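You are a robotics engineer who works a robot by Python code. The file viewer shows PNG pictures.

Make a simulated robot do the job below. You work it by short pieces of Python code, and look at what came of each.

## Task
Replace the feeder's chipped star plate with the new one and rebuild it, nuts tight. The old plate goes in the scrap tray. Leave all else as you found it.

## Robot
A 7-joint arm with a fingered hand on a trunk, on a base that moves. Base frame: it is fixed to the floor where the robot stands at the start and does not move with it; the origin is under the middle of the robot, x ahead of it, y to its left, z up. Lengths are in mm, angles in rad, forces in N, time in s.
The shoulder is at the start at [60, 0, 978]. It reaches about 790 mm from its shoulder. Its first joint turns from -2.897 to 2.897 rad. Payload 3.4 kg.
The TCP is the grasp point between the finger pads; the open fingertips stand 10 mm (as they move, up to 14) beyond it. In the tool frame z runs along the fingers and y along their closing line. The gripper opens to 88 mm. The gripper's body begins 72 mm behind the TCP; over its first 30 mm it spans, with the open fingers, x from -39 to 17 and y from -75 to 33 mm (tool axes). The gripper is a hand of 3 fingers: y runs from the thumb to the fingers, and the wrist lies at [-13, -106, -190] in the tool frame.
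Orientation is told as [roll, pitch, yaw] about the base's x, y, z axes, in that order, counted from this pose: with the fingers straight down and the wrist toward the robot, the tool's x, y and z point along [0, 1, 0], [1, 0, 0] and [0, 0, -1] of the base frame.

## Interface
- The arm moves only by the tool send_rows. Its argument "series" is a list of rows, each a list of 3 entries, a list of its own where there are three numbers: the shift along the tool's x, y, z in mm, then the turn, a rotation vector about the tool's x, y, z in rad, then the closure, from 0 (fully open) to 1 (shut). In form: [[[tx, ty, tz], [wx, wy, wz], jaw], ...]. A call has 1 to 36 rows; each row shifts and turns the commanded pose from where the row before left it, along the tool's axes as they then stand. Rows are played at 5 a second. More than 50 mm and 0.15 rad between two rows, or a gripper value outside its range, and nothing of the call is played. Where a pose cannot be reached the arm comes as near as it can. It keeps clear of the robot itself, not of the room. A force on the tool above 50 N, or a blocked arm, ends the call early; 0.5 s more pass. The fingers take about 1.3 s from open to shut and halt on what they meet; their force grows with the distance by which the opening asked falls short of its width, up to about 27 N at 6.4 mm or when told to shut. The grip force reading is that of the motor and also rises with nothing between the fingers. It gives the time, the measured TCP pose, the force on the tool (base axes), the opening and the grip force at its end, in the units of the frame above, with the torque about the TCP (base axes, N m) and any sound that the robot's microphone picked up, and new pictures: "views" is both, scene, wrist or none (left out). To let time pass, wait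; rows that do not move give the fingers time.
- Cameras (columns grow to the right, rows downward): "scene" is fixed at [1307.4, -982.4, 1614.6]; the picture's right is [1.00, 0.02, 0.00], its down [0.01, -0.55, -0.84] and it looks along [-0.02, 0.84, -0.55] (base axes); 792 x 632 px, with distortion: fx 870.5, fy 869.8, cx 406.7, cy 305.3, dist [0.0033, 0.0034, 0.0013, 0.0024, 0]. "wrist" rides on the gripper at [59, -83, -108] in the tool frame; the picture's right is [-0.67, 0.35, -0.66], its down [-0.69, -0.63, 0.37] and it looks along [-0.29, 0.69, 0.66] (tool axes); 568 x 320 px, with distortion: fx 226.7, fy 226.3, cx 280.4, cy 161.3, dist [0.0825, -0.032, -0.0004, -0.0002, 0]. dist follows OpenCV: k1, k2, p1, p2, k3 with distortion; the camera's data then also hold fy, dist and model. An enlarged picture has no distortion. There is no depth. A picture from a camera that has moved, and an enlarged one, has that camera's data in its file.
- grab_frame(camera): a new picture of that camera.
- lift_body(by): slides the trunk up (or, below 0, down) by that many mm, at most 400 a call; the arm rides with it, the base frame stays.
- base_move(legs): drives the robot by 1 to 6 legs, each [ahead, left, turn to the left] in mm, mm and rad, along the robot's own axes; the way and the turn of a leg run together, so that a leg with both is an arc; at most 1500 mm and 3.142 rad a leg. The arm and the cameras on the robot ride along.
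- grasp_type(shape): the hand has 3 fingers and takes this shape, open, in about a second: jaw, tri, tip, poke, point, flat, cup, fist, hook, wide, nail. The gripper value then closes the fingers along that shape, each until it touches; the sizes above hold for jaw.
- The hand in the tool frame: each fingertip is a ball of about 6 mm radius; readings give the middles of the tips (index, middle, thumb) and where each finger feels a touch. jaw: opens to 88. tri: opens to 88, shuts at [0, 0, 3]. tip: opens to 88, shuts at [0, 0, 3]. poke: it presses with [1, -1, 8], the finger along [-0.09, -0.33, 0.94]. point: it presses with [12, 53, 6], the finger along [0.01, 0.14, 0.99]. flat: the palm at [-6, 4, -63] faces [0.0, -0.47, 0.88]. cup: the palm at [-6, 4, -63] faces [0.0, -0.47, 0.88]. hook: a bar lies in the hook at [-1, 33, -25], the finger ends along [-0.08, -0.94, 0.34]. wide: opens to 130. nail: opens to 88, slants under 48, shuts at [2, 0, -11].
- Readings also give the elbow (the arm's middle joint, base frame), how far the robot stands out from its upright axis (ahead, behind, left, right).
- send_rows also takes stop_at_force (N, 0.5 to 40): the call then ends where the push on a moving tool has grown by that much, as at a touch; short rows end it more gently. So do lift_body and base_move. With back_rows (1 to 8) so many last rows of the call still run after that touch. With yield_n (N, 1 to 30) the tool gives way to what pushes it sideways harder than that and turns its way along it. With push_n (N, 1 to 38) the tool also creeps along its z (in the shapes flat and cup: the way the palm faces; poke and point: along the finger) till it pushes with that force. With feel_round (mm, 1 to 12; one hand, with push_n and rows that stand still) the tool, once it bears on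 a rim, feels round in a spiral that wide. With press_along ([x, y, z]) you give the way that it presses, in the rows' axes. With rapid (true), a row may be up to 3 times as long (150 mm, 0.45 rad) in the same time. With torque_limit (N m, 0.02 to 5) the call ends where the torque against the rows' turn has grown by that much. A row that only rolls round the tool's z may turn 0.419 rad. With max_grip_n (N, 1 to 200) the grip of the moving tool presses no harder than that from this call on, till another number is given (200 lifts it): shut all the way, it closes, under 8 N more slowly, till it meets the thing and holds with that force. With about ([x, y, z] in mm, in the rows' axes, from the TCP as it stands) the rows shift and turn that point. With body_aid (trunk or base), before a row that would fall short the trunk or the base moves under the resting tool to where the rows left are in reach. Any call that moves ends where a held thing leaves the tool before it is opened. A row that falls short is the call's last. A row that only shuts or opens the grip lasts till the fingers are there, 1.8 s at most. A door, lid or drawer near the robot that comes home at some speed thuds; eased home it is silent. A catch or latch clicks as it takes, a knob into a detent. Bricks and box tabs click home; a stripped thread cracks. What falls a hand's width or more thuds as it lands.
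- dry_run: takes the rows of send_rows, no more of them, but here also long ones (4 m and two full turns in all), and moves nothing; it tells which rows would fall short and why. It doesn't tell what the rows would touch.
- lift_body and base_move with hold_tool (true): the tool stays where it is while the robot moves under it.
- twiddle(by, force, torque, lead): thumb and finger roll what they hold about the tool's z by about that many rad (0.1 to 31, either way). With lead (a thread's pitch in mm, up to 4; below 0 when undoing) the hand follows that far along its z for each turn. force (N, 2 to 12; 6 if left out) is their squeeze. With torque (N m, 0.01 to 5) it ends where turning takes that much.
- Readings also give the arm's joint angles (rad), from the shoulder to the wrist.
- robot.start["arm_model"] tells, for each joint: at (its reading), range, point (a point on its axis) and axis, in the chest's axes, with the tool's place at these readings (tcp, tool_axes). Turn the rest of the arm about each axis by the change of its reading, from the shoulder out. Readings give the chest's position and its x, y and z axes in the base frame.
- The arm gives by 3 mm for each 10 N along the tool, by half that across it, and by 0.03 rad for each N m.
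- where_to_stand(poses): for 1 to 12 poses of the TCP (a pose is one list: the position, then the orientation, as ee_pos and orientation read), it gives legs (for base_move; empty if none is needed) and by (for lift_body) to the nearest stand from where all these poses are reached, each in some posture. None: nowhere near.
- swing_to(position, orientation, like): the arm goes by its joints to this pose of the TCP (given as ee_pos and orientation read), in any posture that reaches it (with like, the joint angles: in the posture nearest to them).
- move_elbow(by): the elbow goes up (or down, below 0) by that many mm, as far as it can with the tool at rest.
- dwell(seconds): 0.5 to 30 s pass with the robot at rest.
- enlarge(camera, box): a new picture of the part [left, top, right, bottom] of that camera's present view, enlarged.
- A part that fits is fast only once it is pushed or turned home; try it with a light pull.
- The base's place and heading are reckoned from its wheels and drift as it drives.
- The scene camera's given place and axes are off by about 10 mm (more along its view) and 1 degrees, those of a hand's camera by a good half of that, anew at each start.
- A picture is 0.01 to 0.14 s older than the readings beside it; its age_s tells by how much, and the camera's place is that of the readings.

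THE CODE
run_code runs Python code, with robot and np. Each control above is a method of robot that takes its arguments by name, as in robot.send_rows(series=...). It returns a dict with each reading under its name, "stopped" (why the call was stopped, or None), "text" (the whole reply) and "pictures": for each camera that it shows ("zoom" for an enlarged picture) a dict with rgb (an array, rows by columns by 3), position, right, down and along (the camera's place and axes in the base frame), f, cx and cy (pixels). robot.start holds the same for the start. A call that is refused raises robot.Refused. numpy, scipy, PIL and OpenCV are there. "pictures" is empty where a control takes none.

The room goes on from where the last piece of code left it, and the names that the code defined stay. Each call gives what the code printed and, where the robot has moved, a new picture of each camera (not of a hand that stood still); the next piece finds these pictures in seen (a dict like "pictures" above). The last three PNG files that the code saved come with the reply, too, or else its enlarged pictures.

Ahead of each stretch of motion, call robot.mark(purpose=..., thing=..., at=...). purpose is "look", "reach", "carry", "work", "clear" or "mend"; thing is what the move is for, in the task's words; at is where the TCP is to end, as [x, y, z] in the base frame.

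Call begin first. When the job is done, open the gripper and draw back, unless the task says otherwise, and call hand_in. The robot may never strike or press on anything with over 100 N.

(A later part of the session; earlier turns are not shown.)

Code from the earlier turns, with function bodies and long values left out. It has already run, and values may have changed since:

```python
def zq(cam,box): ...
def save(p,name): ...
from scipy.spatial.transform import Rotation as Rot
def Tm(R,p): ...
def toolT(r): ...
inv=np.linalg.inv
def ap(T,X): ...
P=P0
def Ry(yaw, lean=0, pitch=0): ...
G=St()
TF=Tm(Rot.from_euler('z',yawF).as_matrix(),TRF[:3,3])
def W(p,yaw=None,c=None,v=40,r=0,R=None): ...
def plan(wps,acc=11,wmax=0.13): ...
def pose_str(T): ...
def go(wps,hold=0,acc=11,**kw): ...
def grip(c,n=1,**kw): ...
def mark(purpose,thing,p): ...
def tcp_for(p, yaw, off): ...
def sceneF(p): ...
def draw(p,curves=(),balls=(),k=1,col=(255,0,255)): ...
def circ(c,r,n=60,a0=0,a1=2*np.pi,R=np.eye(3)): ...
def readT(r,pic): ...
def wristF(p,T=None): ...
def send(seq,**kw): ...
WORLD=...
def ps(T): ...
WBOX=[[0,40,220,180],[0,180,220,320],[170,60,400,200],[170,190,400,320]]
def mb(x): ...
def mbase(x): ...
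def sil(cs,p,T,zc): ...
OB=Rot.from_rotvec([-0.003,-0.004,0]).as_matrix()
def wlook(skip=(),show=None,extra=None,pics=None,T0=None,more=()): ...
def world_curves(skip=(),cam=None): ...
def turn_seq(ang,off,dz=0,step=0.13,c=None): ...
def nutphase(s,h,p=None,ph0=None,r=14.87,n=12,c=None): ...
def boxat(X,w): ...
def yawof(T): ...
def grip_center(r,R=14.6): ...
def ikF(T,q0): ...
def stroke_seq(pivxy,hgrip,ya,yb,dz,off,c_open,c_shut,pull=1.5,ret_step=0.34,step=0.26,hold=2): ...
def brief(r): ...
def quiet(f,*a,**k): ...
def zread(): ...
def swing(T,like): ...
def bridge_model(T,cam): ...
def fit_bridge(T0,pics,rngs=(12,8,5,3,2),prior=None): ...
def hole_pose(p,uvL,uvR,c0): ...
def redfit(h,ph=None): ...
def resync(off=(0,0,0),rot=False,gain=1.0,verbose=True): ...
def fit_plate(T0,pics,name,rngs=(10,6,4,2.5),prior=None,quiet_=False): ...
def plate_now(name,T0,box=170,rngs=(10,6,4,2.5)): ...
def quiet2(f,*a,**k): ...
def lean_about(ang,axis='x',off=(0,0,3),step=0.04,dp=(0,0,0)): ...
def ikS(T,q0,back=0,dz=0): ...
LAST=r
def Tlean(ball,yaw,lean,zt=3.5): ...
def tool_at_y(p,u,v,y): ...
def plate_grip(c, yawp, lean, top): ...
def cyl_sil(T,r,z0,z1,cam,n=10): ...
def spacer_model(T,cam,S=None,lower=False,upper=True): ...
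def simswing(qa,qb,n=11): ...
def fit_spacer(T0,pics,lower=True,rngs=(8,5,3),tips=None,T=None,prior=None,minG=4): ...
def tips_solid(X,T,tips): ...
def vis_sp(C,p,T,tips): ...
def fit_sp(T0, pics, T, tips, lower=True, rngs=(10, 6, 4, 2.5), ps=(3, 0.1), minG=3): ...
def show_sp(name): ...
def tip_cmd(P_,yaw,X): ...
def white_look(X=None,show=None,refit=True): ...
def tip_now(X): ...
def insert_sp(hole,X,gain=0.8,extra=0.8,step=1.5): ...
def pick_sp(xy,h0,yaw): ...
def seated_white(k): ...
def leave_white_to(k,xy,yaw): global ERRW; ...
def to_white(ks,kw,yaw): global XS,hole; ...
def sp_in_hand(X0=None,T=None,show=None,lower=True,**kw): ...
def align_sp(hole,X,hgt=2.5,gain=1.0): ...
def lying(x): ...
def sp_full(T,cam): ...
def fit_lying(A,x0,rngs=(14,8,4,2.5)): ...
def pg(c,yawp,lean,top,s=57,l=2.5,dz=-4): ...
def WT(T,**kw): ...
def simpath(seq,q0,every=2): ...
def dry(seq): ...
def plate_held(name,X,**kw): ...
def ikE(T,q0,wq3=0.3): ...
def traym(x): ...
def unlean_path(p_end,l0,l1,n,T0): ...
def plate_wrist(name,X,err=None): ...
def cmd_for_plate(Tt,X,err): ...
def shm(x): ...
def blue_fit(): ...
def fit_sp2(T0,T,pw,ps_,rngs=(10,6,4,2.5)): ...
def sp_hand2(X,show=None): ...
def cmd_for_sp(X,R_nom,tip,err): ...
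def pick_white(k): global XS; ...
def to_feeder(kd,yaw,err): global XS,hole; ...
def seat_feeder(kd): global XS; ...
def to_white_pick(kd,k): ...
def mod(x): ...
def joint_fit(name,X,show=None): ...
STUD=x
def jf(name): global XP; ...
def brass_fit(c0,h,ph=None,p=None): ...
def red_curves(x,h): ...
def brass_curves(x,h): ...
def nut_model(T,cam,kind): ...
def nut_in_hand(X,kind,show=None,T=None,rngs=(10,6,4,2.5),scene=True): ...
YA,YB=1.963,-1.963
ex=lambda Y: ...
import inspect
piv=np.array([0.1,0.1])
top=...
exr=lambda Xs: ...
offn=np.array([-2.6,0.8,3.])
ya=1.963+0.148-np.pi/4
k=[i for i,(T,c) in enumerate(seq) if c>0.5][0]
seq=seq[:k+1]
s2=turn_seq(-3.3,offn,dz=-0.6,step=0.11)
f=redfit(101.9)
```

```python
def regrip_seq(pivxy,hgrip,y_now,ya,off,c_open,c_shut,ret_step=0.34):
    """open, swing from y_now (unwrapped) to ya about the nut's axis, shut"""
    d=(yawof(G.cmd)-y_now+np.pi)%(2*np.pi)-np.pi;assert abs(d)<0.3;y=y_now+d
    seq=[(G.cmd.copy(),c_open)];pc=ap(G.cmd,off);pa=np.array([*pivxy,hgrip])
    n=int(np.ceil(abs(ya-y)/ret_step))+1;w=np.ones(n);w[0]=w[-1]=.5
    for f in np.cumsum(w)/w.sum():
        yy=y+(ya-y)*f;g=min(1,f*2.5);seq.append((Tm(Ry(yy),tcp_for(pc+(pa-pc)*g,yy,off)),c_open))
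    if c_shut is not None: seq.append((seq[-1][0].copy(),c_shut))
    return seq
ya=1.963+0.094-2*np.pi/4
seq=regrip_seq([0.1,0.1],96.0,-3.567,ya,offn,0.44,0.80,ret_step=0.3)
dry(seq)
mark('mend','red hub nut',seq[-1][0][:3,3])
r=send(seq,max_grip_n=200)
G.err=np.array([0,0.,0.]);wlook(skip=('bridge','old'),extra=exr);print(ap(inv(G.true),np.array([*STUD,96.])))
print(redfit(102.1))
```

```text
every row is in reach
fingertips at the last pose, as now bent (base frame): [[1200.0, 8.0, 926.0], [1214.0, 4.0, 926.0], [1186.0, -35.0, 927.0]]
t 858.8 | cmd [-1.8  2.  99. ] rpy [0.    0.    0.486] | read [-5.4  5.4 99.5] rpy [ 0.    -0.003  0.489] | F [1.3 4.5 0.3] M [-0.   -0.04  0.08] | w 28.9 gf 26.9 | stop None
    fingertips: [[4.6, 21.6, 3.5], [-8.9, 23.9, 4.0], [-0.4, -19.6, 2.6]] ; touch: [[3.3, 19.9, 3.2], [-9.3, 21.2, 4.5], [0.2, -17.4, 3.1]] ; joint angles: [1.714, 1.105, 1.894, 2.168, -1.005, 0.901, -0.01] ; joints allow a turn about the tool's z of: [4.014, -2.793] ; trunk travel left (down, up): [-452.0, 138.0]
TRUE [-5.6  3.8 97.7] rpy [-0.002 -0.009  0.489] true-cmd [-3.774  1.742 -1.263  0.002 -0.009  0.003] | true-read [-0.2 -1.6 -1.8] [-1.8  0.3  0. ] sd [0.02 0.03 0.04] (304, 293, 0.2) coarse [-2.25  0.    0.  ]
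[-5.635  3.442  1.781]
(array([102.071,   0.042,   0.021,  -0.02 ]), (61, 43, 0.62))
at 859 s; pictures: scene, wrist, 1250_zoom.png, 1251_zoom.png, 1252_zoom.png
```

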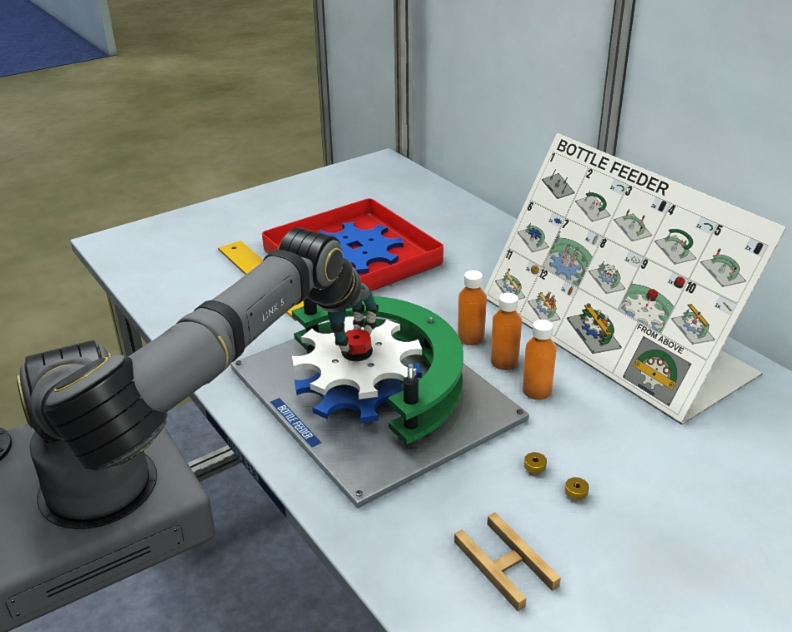

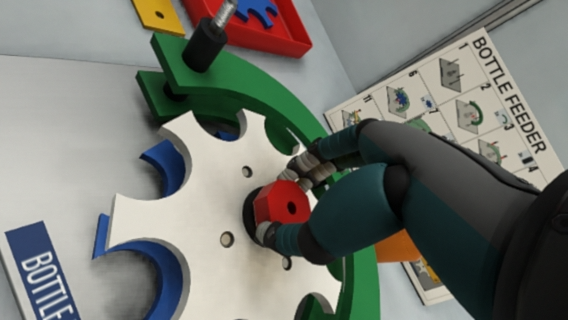

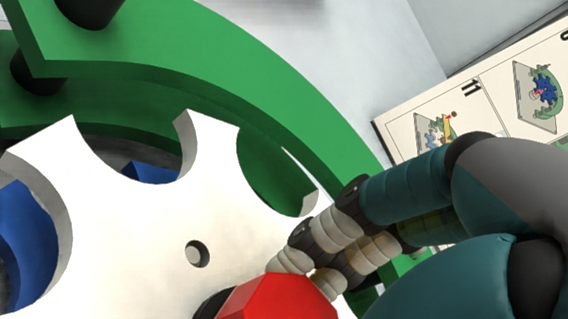

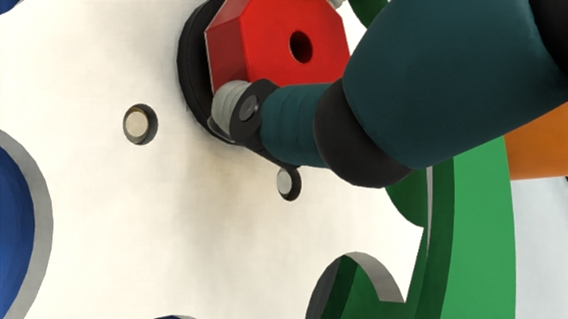

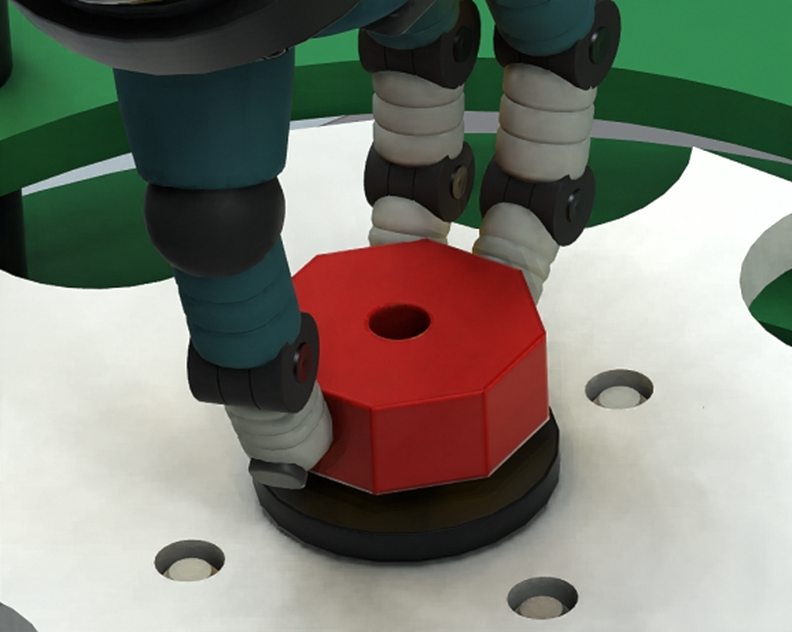

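```python
off2=np.array([-5.0,2.8,3.])
s2=turn_seq(-2.6,off2,dz=-0.4,step=0.1)
dry(s2)
mark('work','red hub nut',s2[-1][0][:3,3])
r=send(s2,torque_limit=0.2)
print(r['text'])
f=redfit(101.9);print(f)
```

```text
every row is in reach
fingertips at the last pose, as now bent (base frame): [[1212.0, -31.0, 926.0], [1198.0, -34.0, 925.0], [1203.0, 11.0, 927.0]]
t 863.1 | cmd [ 5.3  4.1 98.8] rpy [ 0.     0.    -0.927] | read [ 6.1  6.2 95.8] rpy [ 0.011 -0.003 -1.109] | F [ 1.  -0.6 -0.7] M [-0.03 -0.02  0.28] | w 26.5 gf 27.1 | stop stopped in row 18: the torque grew by the amount asked; the commanded pose is now the measured one
    fingertips: [[5.9, 20.2, 3.6], [-8.5, 24.8, 3.5], [-2.4, -21.2, 1.4]] ; touch: [[4.4, 19.3, 2.5], [-8.4, 20.9, 3.5], [-2.8, -17.8, 1.9]] ; joint angles: [1.799, 0.031, 1.981, 2.094, -0.792, 0.979, 1.676] ; joints allow a turn about the tool's z of: [2.269, -4.363] ; trunk travel left (down, up): [-452.0, 138.0] ; stopped in row 18: the torque grew by the amount asked; the commanded pose is now the measured one
time: 863.1
ee_pos: [1200.7, -5.6, 927.0]
orientation: [0.011, -0.003, -0.469]
ft_force: [1.2, 0.1, -0.7]
moment: [-0.01, -0.03, 0.28]
gripper_width: 26.5
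gripper_force: 27.1
shape: jaw
fingertips: [[5.9, 20.2, 3.6], [-8.5, 24.8, 3.5], [-2.4, -21.2, 1.4]]
touch: [[4.4, 19.3, 2.5], [-8.4, 20.9, 3.5], [-2.8, -17.8, 1.9]]
joint angles: [1.799, 0.031, 1.981, 2.094, -0.792, 0.979, 1.676]
elbow: [895.6, -175.9, 1242.0]
joints allow a turn about the tool's z of: [2.269, -4.363]
trunk travel left (down, up): [-452.0, 138.0]
robot x, y, heading: [817.4, -224.4, 0.597]
stands out: [472.0, 277.0, 275.0, 279.0]
chest position: [817.7, -226.3, 978.7]
chest axes: [[0.8289, 0.5595, 0.0003], [-0.5595, 0.8289, -0.0004], [-0.0005, 0.0002, 1.0]]
stopped in row 18: the torque grew by the amount asked; the commanded pose is now the measured one
(array([101.76 ,   0.122,  -0.098,   0.05 ]), (77, 56, 0.81))
at 863 s; pictures: scene, wrist, 1256_zoom.png
```

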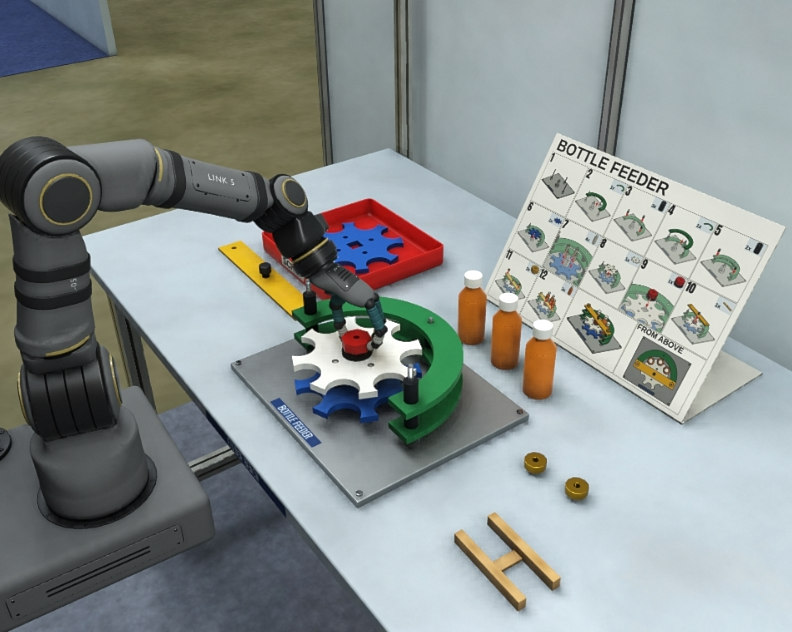

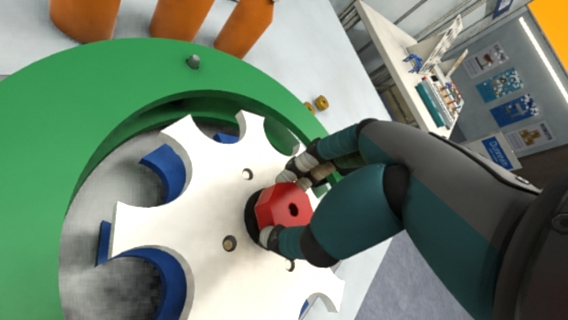

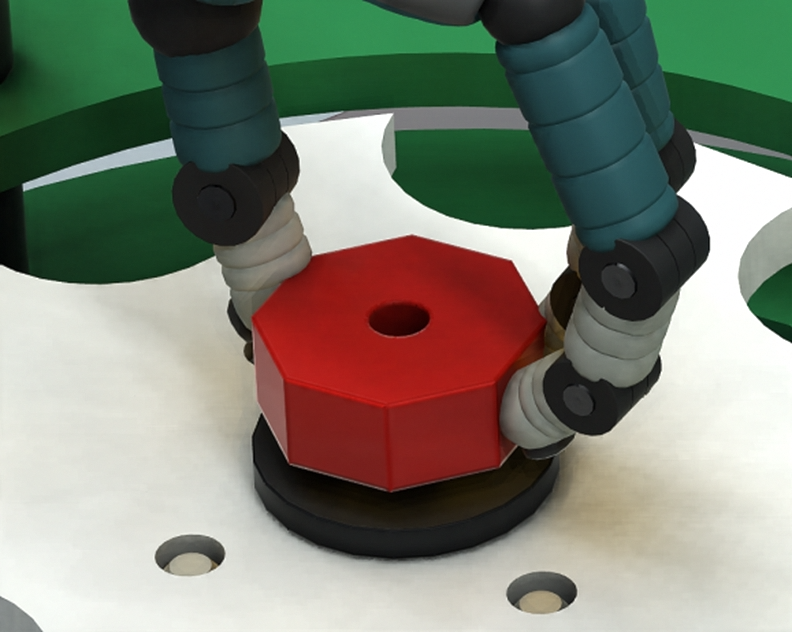

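```python
G.cmd=inv(TF)@toolT(LAST)
resync(gain=1.0,rot=True)
G.err=np.array([0,0.,0.]);wlook(skip=('bridge','old'),extra=exr);off2=ap(inv(G.true),np.array([*STUD,94.]));print(off2)
s2=turn_seq(-0.45,off2,dz=-0.05,step=0.025)
mark('work','red hub nut',s2[-1][0][:3,3])
r=send(s2,torque_limit=0.2)
f=redfit(101.8);print(f)
```

```text
resync [ 0.6 -0.6  1.5] rot [0. 0. 0.]
TRUE [ 5.3  6.2 97.5] rpy [ 0.011 -0.007 -1.107] true-cmd [-1.356  0.675  0.127 -0.004 -0.001  0.002] | true-read [-0.8  0.   1.6] [-2.2  1.5 -1. ] sd [0.02 0.02 0.03] (372, 361, 0.22) coarse [-1.5   0.75  0.  ]
[-7.291  2.846  3.44 ]
t 865.4 | cmd [ 7.2  5.  97.4] rpy [ 0.011 -0.003 -1.205] | read [ 6.5  4.4 96.9] rpy [ 0.011 -0.007 -1.267] | F [-3.3 -0.4 -1.3] M [ 0.02 -0.    0.42] | w 26.4 gf 27.4 | stop stopped in row 9: the torque grew by the amount asked; the commanded pose is now the measured one
    fingertips: [[5.9, 20.2, 3.6], [-8.5, 24.8, 3.5], [-1.1, -20.4, 1.0]] ; touch: [[2.8, 18.0, 3.0], [-9.9, 22.0, 4.0], [-1.3, -17.8, 1.8]] ; joint angles: [1.817, -0.127, 1.953, 2.025, -0.625, 1.009, 1.695] ; joints allow a turn about the tool's z of: [2.094, -4.538] ; trunk travel left (down, up): [-452.0, 138.0] ; stopped in row 9: the torque grew by the amount asked; the commanded pose is now the measured one
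(array([101.854,  -0.006,  -0.075,   0.044]), (71, 52, 0.52))
at 865 s; pictures: scene, wrist, 1261_zoom.png, 1262_zoom.png, 1264_zoom.png
```

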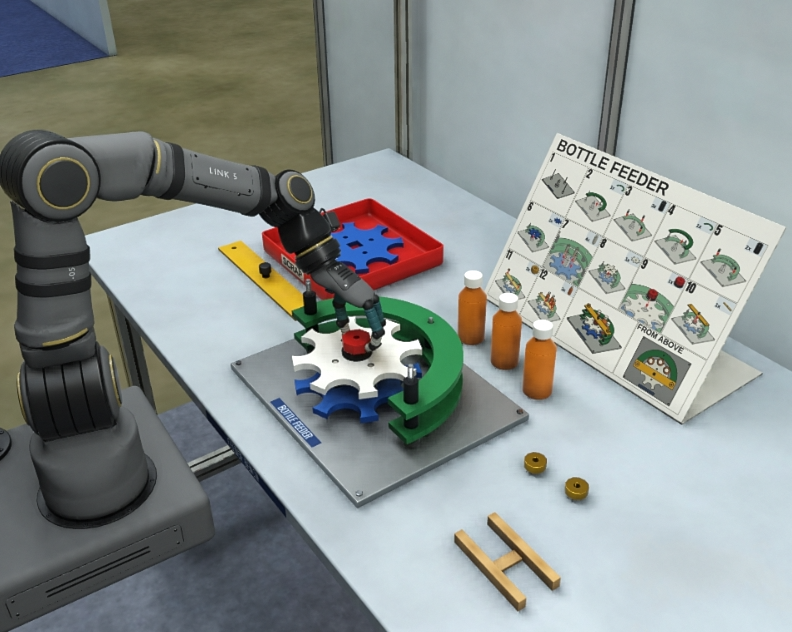

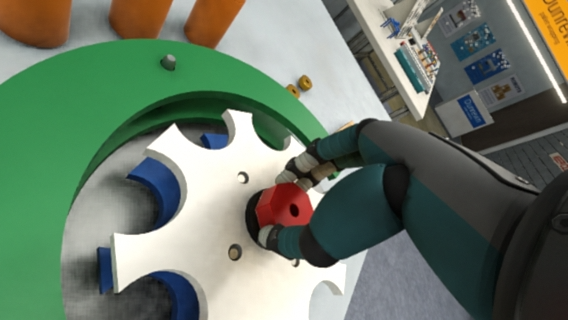

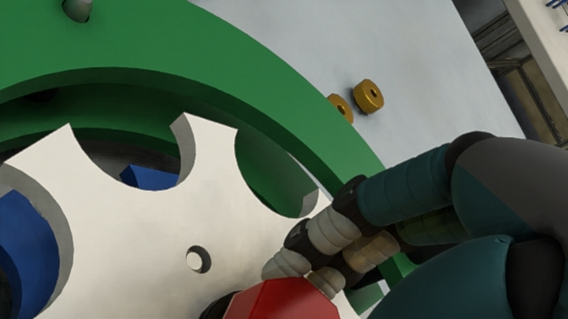

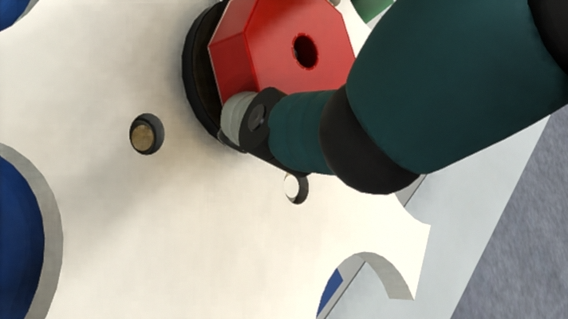

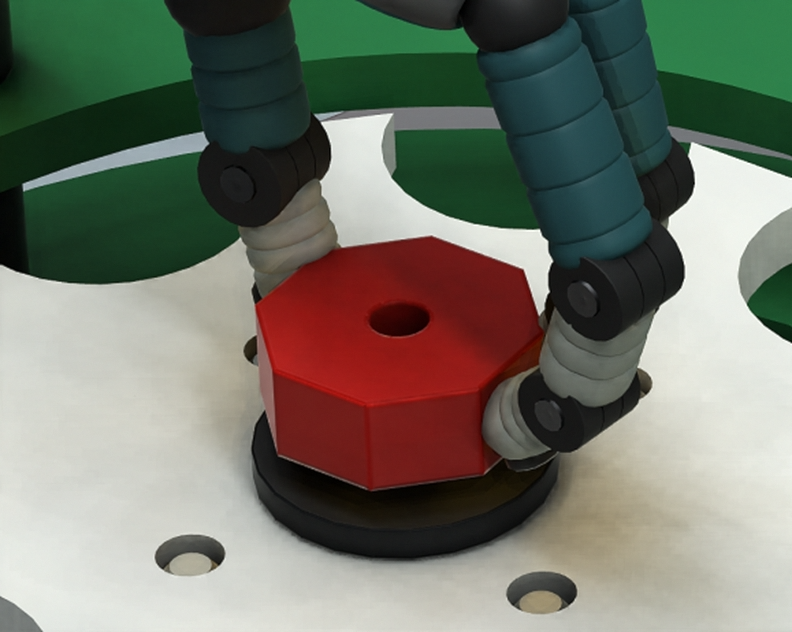

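```python
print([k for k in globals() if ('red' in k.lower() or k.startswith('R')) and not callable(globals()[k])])
print(WORLD)
for i,l in enumerate(G.log[:60]):
    print(i,pose_str(l[0]),np.round(l[2],2),l[4][:30] if l[4] else '')
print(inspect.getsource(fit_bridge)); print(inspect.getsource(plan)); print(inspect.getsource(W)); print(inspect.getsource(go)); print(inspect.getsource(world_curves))
```

```text
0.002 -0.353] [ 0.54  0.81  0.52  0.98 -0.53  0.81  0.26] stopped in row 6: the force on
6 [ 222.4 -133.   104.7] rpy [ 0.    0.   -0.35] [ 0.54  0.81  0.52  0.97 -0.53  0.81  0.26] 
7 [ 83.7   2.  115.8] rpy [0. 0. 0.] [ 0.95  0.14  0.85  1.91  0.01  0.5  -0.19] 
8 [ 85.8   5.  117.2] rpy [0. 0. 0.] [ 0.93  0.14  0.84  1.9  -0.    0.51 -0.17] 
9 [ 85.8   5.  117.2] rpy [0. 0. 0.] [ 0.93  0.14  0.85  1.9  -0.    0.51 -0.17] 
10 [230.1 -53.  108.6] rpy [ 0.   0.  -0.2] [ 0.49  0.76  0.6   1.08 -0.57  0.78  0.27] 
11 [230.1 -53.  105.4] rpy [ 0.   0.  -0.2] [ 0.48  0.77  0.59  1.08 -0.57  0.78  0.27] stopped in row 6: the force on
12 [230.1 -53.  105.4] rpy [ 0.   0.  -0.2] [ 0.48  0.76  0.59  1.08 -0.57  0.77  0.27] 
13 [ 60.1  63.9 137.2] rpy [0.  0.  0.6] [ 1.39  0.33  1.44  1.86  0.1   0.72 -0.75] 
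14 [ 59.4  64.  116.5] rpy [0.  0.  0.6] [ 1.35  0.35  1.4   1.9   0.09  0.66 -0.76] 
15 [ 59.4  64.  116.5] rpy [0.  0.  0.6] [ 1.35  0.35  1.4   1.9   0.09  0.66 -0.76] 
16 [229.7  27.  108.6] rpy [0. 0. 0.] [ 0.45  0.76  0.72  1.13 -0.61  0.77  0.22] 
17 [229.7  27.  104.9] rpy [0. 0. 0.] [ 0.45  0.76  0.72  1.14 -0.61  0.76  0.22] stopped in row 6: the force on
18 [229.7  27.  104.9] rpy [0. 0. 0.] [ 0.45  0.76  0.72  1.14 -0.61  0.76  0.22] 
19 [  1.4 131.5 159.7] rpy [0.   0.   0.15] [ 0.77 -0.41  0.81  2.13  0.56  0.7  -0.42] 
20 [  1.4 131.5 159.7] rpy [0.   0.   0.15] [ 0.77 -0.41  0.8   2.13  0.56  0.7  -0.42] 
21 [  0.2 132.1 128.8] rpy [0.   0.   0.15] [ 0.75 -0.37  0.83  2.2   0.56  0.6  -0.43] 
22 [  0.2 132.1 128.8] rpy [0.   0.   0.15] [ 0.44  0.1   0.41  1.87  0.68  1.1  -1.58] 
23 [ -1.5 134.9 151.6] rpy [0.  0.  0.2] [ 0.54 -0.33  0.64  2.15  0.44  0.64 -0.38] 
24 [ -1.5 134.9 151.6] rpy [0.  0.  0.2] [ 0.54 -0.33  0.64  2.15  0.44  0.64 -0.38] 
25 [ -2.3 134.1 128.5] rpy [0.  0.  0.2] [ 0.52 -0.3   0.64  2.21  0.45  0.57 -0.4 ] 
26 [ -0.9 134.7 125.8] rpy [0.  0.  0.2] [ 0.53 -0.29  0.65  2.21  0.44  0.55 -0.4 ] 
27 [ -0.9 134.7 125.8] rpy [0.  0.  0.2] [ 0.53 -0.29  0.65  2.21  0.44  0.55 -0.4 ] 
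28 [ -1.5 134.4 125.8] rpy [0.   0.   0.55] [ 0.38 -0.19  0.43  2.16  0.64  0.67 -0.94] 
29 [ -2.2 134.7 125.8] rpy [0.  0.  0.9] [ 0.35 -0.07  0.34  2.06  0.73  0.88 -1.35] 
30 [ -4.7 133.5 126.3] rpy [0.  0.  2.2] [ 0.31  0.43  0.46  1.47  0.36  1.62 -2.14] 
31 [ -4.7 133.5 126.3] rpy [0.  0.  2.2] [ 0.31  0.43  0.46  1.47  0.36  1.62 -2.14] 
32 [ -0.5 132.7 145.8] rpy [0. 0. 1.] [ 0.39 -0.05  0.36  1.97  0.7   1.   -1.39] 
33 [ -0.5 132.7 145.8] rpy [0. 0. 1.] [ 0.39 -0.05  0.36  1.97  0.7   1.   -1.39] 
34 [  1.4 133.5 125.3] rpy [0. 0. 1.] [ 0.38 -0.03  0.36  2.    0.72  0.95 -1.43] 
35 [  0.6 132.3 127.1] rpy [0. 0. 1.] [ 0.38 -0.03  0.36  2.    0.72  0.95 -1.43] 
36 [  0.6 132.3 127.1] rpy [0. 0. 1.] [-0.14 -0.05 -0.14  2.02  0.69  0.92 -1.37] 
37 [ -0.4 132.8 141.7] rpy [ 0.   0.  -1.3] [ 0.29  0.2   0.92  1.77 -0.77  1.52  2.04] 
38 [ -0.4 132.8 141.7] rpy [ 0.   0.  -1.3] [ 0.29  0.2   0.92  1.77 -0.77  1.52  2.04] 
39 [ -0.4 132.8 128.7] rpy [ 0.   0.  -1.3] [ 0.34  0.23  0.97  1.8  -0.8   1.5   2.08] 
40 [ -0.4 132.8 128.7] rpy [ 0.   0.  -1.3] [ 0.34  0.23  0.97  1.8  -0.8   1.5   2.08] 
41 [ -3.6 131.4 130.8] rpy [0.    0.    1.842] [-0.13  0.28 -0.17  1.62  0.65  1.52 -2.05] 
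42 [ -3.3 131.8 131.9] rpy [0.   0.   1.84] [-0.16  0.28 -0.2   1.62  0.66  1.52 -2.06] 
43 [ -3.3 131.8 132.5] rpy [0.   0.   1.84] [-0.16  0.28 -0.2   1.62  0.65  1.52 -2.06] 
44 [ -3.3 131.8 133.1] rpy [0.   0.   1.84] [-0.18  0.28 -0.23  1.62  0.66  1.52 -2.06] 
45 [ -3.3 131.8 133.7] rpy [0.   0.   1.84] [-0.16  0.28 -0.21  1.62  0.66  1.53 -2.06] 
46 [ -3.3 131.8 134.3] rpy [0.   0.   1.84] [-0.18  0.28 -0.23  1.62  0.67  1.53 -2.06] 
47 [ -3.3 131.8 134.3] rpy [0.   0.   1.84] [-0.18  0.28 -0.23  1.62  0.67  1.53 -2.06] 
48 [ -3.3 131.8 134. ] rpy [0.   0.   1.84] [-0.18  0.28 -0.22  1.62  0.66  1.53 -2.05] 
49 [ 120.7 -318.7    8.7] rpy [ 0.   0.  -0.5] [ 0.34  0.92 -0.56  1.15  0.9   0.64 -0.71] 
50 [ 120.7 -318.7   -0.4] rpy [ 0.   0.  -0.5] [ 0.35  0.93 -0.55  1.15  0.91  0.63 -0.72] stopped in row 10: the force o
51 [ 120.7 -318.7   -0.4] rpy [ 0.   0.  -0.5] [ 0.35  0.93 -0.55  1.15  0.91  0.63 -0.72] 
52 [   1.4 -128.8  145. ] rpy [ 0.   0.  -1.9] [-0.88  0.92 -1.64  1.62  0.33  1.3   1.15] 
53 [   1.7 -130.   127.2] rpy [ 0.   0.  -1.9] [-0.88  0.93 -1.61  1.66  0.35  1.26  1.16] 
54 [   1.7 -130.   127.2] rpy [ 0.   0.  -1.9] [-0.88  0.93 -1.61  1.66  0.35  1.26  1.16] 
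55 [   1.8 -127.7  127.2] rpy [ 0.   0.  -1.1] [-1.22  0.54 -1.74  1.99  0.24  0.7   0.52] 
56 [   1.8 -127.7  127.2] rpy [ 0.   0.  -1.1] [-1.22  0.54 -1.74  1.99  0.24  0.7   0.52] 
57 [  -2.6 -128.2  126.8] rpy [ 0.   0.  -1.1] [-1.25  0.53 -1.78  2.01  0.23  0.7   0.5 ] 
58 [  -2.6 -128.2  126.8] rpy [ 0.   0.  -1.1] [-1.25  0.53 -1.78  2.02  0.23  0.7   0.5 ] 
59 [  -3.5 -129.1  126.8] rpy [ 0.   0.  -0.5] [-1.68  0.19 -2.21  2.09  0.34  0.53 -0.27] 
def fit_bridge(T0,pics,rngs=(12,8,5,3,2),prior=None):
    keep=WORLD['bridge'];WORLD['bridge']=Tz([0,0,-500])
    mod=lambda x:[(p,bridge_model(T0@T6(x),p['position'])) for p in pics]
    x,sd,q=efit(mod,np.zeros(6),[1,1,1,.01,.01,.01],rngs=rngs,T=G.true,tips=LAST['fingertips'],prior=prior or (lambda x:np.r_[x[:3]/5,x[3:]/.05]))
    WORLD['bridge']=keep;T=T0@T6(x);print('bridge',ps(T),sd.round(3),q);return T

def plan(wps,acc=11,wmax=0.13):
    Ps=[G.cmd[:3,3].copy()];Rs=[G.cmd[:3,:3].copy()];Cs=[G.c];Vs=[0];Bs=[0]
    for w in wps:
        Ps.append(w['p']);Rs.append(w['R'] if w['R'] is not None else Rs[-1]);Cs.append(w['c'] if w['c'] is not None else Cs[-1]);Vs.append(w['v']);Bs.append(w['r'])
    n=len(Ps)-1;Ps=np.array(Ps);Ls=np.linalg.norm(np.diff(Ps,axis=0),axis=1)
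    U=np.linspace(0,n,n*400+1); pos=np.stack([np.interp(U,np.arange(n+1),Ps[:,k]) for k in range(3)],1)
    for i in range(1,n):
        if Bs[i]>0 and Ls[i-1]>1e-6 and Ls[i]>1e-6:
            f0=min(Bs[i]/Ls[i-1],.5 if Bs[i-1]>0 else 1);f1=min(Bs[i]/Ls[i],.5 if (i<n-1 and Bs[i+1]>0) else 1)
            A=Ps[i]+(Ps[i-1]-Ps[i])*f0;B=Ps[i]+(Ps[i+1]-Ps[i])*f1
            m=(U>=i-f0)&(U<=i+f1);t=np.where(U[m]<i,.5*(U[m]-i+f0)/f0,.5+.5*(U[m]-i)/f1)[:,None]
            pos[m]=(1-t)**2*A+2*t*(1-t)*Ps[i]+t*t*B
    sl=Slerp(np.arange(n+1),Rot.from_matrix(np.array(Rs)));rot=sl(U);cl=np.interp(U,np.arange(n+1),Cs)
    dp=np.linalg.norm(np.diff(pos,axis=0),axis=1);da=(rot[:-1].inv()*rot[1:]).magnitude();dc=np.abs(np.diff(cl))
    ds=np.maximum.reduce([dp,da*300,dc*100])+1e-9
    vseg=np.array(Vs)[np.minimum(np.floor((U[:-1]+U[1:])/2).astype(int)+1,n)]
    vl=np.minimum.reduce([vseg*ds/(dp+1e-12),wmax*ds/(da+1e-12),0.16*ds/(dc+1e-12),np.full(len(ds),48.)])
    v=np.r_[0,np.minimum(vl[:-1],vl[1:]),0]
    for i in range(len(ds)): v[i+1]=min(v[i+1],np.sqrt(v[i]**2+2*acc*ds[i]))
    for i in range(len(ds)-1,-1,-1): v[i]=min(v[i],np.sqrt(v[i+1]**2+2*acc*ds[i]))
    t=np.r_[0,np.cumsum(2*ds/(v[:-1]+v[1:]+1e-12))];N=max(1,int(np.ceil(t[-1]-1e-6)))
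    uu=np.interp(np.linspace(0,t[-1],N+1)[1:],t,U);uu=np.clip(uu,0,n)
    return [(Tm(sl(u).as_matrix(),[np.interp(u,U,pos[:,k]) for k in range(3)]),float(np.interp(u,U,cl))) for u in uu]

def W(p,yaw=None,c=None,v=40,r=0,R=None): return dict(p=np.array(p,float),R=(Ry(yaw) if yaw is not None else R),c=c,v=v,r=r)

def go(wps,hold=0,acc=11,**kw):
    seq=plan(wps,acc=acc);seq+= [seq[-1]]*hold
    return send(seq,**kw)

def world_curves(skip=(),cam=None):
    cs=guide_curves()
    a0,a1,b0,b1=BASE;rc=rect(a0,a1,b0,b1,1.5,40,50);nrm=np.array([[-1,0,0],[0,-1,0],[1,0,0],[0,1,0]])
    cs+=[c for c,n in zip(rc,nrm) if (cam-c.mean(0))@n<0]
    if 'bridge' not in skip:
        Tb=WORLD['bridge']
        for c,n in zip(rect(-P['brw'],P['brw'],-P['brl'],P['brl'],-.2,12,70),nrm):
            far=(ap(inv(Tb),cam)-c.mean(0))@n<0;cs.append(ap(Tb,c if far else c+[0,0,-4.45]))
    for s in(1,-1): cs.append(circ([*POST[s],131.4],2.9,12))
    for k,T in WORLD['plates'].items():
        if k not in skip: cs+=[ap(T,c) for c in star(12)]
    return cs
at 865 s; pictures: none, as the robot has not moved
```

```python
for i,l in enumerate(G.log[60:100]):
    print(i+60,pose_str(l[0]),np.round(l[2],2),l[4][:30] if l[4] else '')
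print({k:(v if not isinstance(v,np.ndarray) or v.shape!=(4,4) else ps(v)) for k,v in WORLD.items() if k!='plates'})
print(P)
```

```text
60 [  -0.9 -131.8  127.2] rpy [0.  0.  1.2] [-1.82 -0.63 -2.16  1.4   0.14  1.42 -1.7 ] 
61 [  -1.6 -129.1  128.5] rpy [0.  0.  1.6] [-1.96 -0.78 -2.13  1.2  -0.03  1.7  -1.9 ] 
62 [  -1.6 -129.1  129.2] rpy [0.  0.  1.6] [-1.96 -0.78 -2.13  1.19 -0.03  1.7  -1.9 ] 
63 [  -1.6 -129.1  129.9] rpy [0.  0.  1.6] [-1.97 -0.78 -2.14  1.19 -0.02  1.71 -1.91] 
64 [  -1.6 -129.1  130.6] rpy [0.  0.  1.6] [-1.97 -0.78 -2.13  1.18 -0.02  1.71 -1.91] 
65 [  -1.6 -129.1  131.4] rpy [0.  0.  1.6] [-1.96 -0.79 -2.11  1.18 -0.04  1.71 -1.89] 
66 [  -1.6 -129.1  134.4] rpy [0.   0.   1.62] [-1.96 -0.81 -2.09  1.17 -0.07  1.74 -1.9 ] 
67 [  -0.1 -128.7  137.9] rpy [0.   0.   1.62] [-1.97 -0.81 -2.09  1.15 -0.07  1.74 -1.89] 
68 [ 112.4 -257.1   58.7] rpy [ 0.   0.  -0.4] [-1.99 -0.78 -2.27  1.37 -0.7   0.62  0.16] 
69 [ 112.4 -257.1    8.7] rpy [ 0.   0.  -0.4] [-1.95 -0.88 -2.24  1.44 -0.93  0.55  0.32] 
70 [ 112.4 -257.1    2.3] rpy [ 0.   0.  -0.4] [-1.96 -0.89 -2.25  1.45 -0.94  0.53  0.34] stopped in row 8: the force on
71 [ 112.4 -257.1    2.3] rpy [ 0.   0.  -0.4] [-1.96 -0.89 -2.25  1.45 -0.94  0.53  0.34] 
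72 [  97.4 -237.1  142.3] rpy [ 0.    0.   -0.35] [-1.8  -0.71 -1.97  1.37 -0.75  0.83  0.16] 
73 [  0.1   3.4 163. ] rpy [0. 0. 0.] [ 0.11 -0.26 -0.07  2.12  0.18  0.66 -0.33] 
74 [ -0.5   3.3 133.8] rpy [0. 0. 0.] [ 0.1  -0.24 -0.08  2.19  0.21  0.57 -0.37] 
75 [ -0.5   3.3 133.8] rpy [0. 0. 0.] [ 0.1  -0.24 -0.08  2.19  0.21  0.56 -0.37] 
76 [ -0.5   3.3 171.8] rpy [0. 0. 0.] [ 0.17 -0.27 -0.02  2.09  0.21  0.7  -0.35] 
77 [ 47.  391.   24.6] rpy [0. 0. 0.] [-0.4   0.63  0.58  1.57 -1.14  0.86  1.5 ] 
78 [ 47.  391.   14.6] rpy [0. 0. 0.] [-0.42  0.64  0.57  1.58 -1.16  0.84  1.52] stopped in row 11: the force o
79 [ 47.  391.   14.6] rpy [0. 0. 0.] [-0.42  0.64  0.57  1.58 -1.16  0.84  1.53] 
80 [  0.    2.4 120.7] rpy [ 0.     0.    -1.963] [ 0.    0.26  0.19  1.68 -0.59  1.58  2.22] 
81 [ 0.2  1.9 98.9] rpy [ 0.     0.    -1.963] [ 0.05  0.29  0.26  1.72 -0.61  1.54  2.28] 
82 [ 0.2  1.9 98.9] rpy [ 0.     0.    -1.963] [ 0.05  0.29  0.26  1.72 -0.61  1.53  2.28] 
83 [-1.3  2.  98.9] rpy [ 0.     0.    -1.363] [ 0.08  0.07  0.28  2.   -0.74  1.17  1.85] 
84 [-1.5 -1.1 99.6] rpy [0.    0.    1.937] [-0.24  0.55 -0.74  1.48  0.74  1.79 -2.54] 
85 [-1.6  0.3 99.8] rpy [0.    0.    1.984] [-0.2   0.53 -0.67  1.48  0.7   1.79 -2.55] 
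86 [ -1.6   0.4 100.6] rpy [0.    0.    1.941] [-0.19  0.52 -0.65  1.49  0.7   1.76 -2.51] 
87 [ -1.6   0.5 101.3] rpy [0.   0.   1.87] [-0.16  0.48 -0.61  1.52  0.71  1.73 -2.46] 
88 [ -1.7   0.5 102. ] rpy [0.    0.    1.823] [-0.15  0.47 -0.6   1.54  0.71  1.71 -2.42] 
89 [ -1.7   0.5 102.8] rpy [0.    0.    1.822] [-0.14  0.45 -0.59  1.55  0.7   1.7  -2.41] 
90 [ -0.6   2.3 107.3] rpy [0.  0.  0.3] [-0.27 -0.17 -0.52  2.19  0.47  0.6  -0.93] 
91 [ 174.7 -282.7   18.2] rpy [ 0.   0.  -0.5] [ 0.32  0.97 -0.44  0.97  0.61  0.65 -0.39] 
92 [ 174.7 -282.7   11.4] rpy [ 0.   0.  -0.5] [ 0.33  0.98 -0.43  0.96  0.61  0.64 -0.39] stopped in row 9: the force on
93 [ 174.7 -282.7   11.4] rpy [ 0.   0.  -0.5] [ 0.33  0.98 -0.43  0.96  0.61  0.64 -0.39] 
94 [  0.   3. 125.] rpy [0. 0. 0.] [-0.11 -0.23 -0.27  2.19  0.14  0.55 -0.31] 
95 [  0.   3. 125.] rpy [0. 0. 0.] [-0.11 -0.23 -0.27  2.19  0.14  0.55 -0.31] 
96 [  0.4 -56.1  90.8] rpy [0. 0. 0.] [-0.15 -0.12 -0.51  2.21  0.42  0.46 -0.74] 
97 [  0.6 -58.   75.8] rpy [0. 0. 0.] [-0.17 -0.09 -0.54  2.23  0.51  0.43 -0.83] 
98 [  0.1 -57.2  75. ] rpy [0. 0. 0.] [-0.17 -0.09 -0.54  2.24  0.51  0.42 -0.83] 
99 [  0.1 -57.2  75. ] rpy [0. 0. 0.] [-0.17 -0.09 -0.54  2.24  0.51  0.42 -0.83] 
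{'bottles': {-1: array([ 222. , -135. ,  -11.3]), 0: array([230. , -55. , -11.3]), 1: array([230. ,  25. , -11.3])}, 'bridge': '[ 48.  386.   -4.8] rpy [0. 0. 0.]', 'nuts': {1: array([ 117.986, -319.805,  -11.1  ]), -1: array([ 107.638, -255.141,  -11.1  ])}, 'red': array([   0.,    0., -500.]), 'spacers': {'f': array([-35.605,   1.024,  34.15 ]), 'b': array([35.575, -0.669, 34.15 ]), 'l': array([ 0.589, 35.868, 34.151]), 'r': array([ -0.459, -35.327,  34.15 ])}}
{'rx': np.float64(0.0012339770536454577), 'ry': np.float64(-0.008995545329023765), 'yaw': np.float64(0.6403800978061376), 'cx': np.float64(1219.320963426041), 'cy': np.float64(0.5572178817142707), 'af': np.float64(-117.35579247748569), 'ab': np.float64(168.1947209652822), 'bw': np.float64(177.0896292096747), 'brw': 24.0, 'brl': 149.0, 'hb': np.float64(112.2964556697438), 'tb': np.float64(4.845264538865826), 'ag': np.float64(-21.731392607689113), 'gi': np.float64(107.20805023332638), 'go': np.float64(148.2683981928378), 'hg2': np.float64(75.496495893542), 'hg1': np.float64(33.67579621989289), 'tg': np.float64(9.46259719948187), 'bp': np.float64(128.43922019206462), 'hp': np.float64(131.37543139747095), 'hk': np.float64(136.54555834570448), 'R': np.float64(90.84192444285775), 'al': np.float64(0.1374988806236971), 'ph': np.float64(-0.0006004406703493139), 'hw': np.float64(75.52703095107113), 'hbl': np.float64(34.16657621271708), 'tp': np.float64(9.576701510152247), 'rh': np.float64(35.65015755747052), 'rb': np.float64(84.03989839991638), 'hc': np.float64(120.85223961896389), 'hrp': np.float64(82.86754030453801), 'agi': np.float64(-21.4553912320844)}
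at 865 s; pictures: none, as the robot has not moved
```

```python
pb=zq('scene',boxat([48,386,0],330)); save(pb['rgb'],'a.png')
```

```text
at 865 s; pictures: a.png
```

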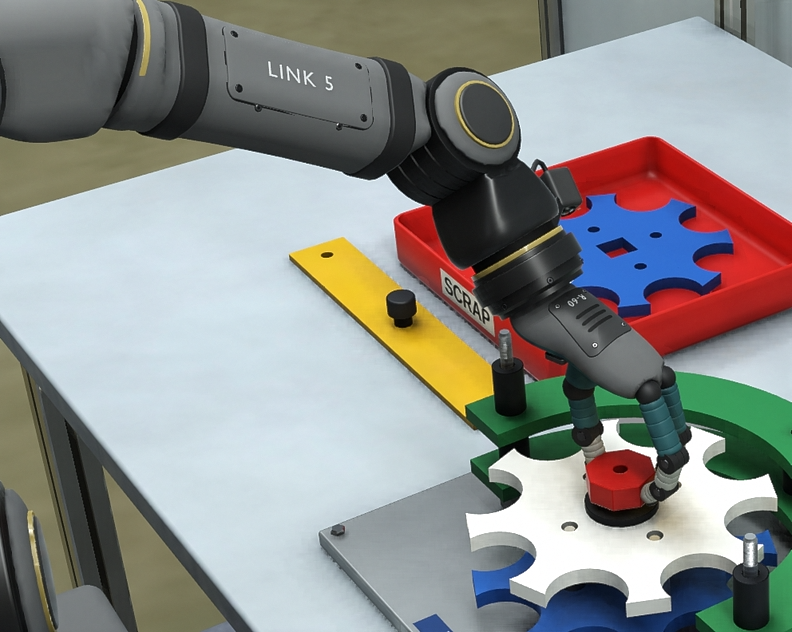

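```python
G.cmd=inv(TF)@toolT(LAST)
resync(gain=1.0,rot=True)
G.err=np.array([0,0.,0.]);wlook(skip=('bridge','old'),extra=exr)
pb=zq('scene',boxat([48,420,0],170))
Tb0=fit_bridge(WORLD['bridge'],[sceneF(pb)],prior=lambda x:np.r_[x[:2]/5,x[2]/.05,x[3:5]/.0005,x[5]/.05])
im=draw(sceneF(pb),bridge_model(Tb0,sceneF(pb)['position'])+[ap(Tb0,circ([0,0,24.2],10.8,24))]);save(im,'a.png')
p0=G.cmd[:3,3].copy()
KN=ap(Tb0,[0,0,24.2]);print(KN)
tgt=tcp_for([KN[0],KN[1],45],0,[-2,0.8,3])+[-1,3,0]
wps=[W(p0+[0,0,55],R=G.cmd[:3,:3],c=0.44,r=30),W([45,230,165],yaw=-0.3,c=0.6,r=70),W([tgt[0],tgt[1],130],yaw=0,c=0.62,r=60),W(tgt,yaw=0,c=0.62,v=30)]
seq=[(G.cmd.copy(),0.44)]
G.c_keep=G.c;G.c=0.44;seq+=plan(wps);G.c=G.c_keep
print(len(seq));dry(seq);simpath(seq,LAST['joint angles'],3)
```

```text
resync [1.  0.6 1.2] rot [0. 0. 0.]
TRUE [ 6.9  5.7 97.5] rpy [ 0.011 -0.011 -1.263] true-cmd [-0.666  0.739 -0.626 -0.003 -0.001  0.004] | true-read [0.4 1.3 0.6] [-0.7  0.3 -1. ] sd [0.02 0.02 0.04] (374, 365, 0.2) coarse [-0.75  0.75  0.  ]
bridge [ 50.1 383.4  -4.8] rpy [-0.001  0.001 -0.005] [0.039 0.118 0.05  0.    0.    0.   ] (160, 159, 0.16)
[ 50.083 383.367  19.434]
20
every row is in reach
fingertips at the last pose, as now bent (base frame): [[1022.0, 345.0, 876.0], [1035.0, 336.0, 875.0], [993.0, 314.0, 877.0]]
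0 [ 8.  5. 98.] [ 1.81 -0.12  1.95  2.02 -0.62  1.02  1.69] dq 0.01 e 0.0 [-328.   88.  403.]
3 [  8.  10. 143.] [ 1.77 -0.    1.97  1.92 -0.7   1.2   1.68] dq 0.10 e 0.0 [-338.   61.  407.]
6 [ 21.  87. 157.] [ 1.67  0.05  2.07  1.9  -0.73  1.15  1.54] dq 0.06 e 0.0 [-341.   54.  407.]
9 [ 36. 174. 162.] [ 1.63 -0.05  2.13  1.82 -0.6   1.    1.26] dq 0.11 e 0.0 [-339.   84.  405.]
12 [ 45. 271. 155.] [ 1.7  -0.24  2.27  1.68 -0.35  0.86  0.97] dq 0.09 e 0.0 [-331.  133.  394.]
15 [ 48. 373. 119.] [ 1.8  -0.48  2.45  1.49 -0.17  0.78  0.83] dq 0.07 e 0.0 [-311.  187.  365.]
18 [ 48. 388.  53.] [ 1.8  -0.61  2.47  1.54 -0.14  0.64  0.9 ] dq 0.04 e 0.0 [-304.  213.  345.]
19 [ 48. 388.  48.] [ 1.8  -0.62  2.47  1.54 -0.14  0.62  0.9 ] dq 0.01 e 0.0 [-304.  214.  343.]
at 865 s; pictures: scene, wrist, a.png
```

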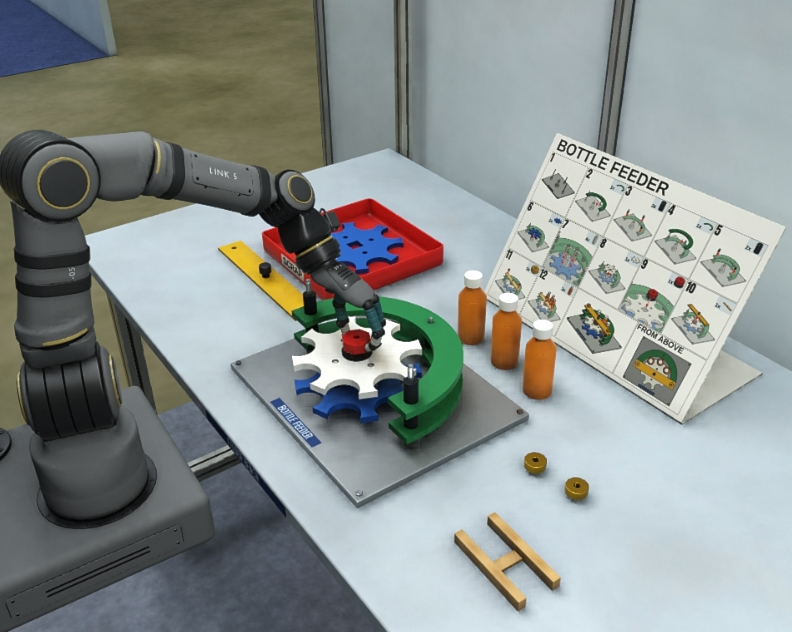

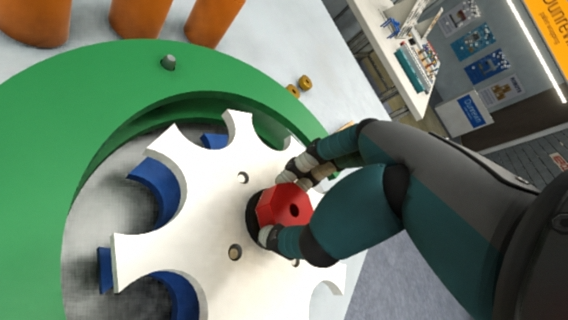

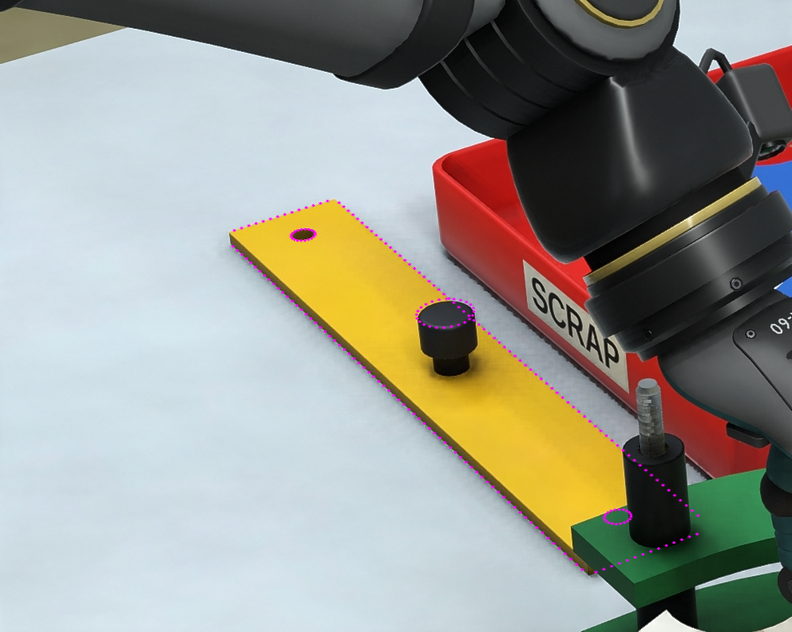

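```python
WORLD['bridge']=Tb0.copy();WORLD['red']=np.array([0,0,75.5])
mark('clear','red hub nut',p0+[0,0,55])
r=grip(0.38)
G.cmd=inv(TF)@toolT(LAST);resync(gain=1.0,rot=True)
p0=G.cmd[:3,3].copy()
tgt=tcp_for([KN[0],KN[1],38],0,[-2,0.8,3])+[-1,3,0]
wps=[W(p0+[0,0,55],R=G.cmd[:3,:3],c=0.38,r=30),W([45,230,165],yaw=-0.3,c=0.55,r=70),W([tgt[0],tgt[1],130],yaw=0,c=0.64,r=60),W(tgt,yaw=0,c=0.66,v=30)]
mark('reach','yellow bridge',tgt)
r=go(wps)
```

```text
t 866.8 | cmd [ 7.5  5.  98.1] rpy [ 0.011 -0.007 -1.267] | read [ 6.4  4.8 96.8] rpy [ 0.013 -0.008 -1.277] | F [0.7 0.9 0.3] M [ 0.    0.02 -0.01] | w 55.4 gf 0.2 | stop None
    mean force: [-0.08, -0.49, -0.19] ; fingertips: [[5.5, 33.4, 3.6], [-9.2, 33.5, 3.8], [0.3, -35.1, 2.0]] ; joint angles: [1.819, -0.134, 1.955, 2.021, -0.616, 1.016, 1.7] ; joints allow a turn about the tool's z of: [2.094, -4.538] ; trunk travel left (down, up): [-452.0, 138.0]
resync [0.3 0.2 0.4] rot [0. 0. 0.]
t 871.1 | cmd [ 48.3 388.4  41. ] rpy [0. 0. 0.] | read [ 49.8 389.1  40.9] rpy [ 0.     0.    -0.001] | F [0.3 0.2 0.4] M [0.03 0.01 0.02] | w 31.3 gf 0.0 | stop None
    fingertips: [[5.3, 20.0, 2.5], [-9.3, 21.3, 3.4], [-0.2, -21.9, 2.9]] ; joint angles: [1.669, -0.719, 2.26, 1.548, 0.134, 0.606, 0.731] ; joints allow a turn about the tool's z of: [1.047, -0.349] ; trunk travel left (down, up): [-452.0, 138.0]
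at 871 s; pictures: scene, wrist, 1276_zoom.png
```

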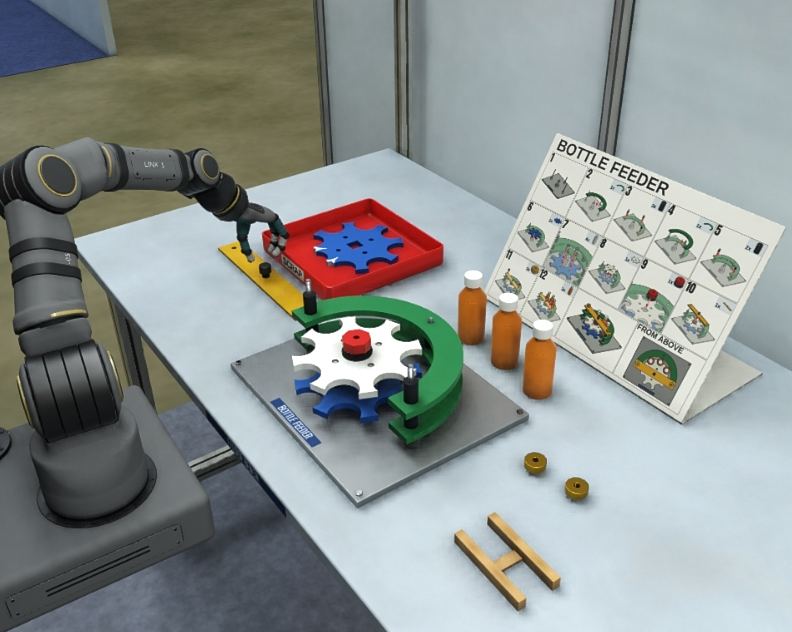

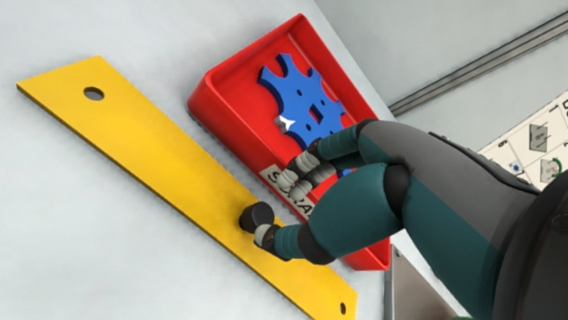

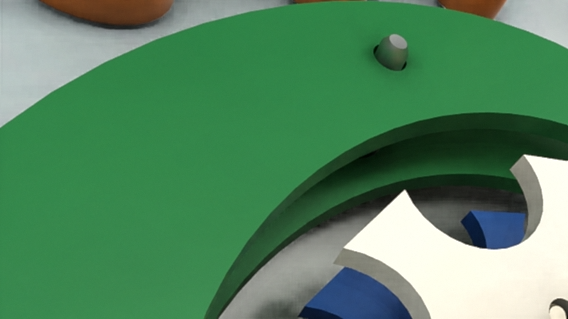

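```python
BB=[[0,30,200,143],[100,120,330,250],[220,215,400,316],[40,80,260,204]]
def bridge_rel(Tguess,T,show=None,rngs=(20,12,8,5,3,2),extra_pics=()):
    pics=[wristF(zq('wrist',b),T) for b in BB]+list(extra_pics)
    Tt=G.true;G.true=T
    Tb=fit_bridge(Tguess,pics,rngs=rngs);G.true=Tt
    if show:
        ims=[draw(p,bridge_model(Tb,p['position'])+[ap(Tb,circ([0,0,24.2],10.8,24))]) for p in pics[:4]];hh=min(i.shape[0] for i in ims);ims=[i[:hh] for i in ims]
        save(np.vstack([np.hstack([ims[0],ims[3]]),np.hstack([ims[1],ims[2]])]),show)
    return Tb
A_,B_=readT(LAST,zq('wrist',WBOX[0]))
T=G.cmd.copy();T[:3,:3]=OB@A_[:3,:3];T[:3,3]=G.cmd[:3,3]+[1,-2,0]
Tb=bridge_rel(Tb0,T,'a.png')
print('knob top in tool',ap(inv(T),ap(Tb,[0,0,24.2])),ps(A_),ps(B_))
```

```text
bridge [ 52.  383.6  -6.6] rpy [-0.002 -0.017 -0.007] [0.107 0.095 0.233 0.001 0.003 0.001] (187, 186, 0.04)
knob top in tool [-2.606  2.239 23.45 ] [ 49.8 389.1  40.9] rpy [-3.142  0.     1.57 ] [ 48.8 389.   41.4] rpy [-3.139  0.003  1.57 ]
at 871 s; pictures: a.png
```

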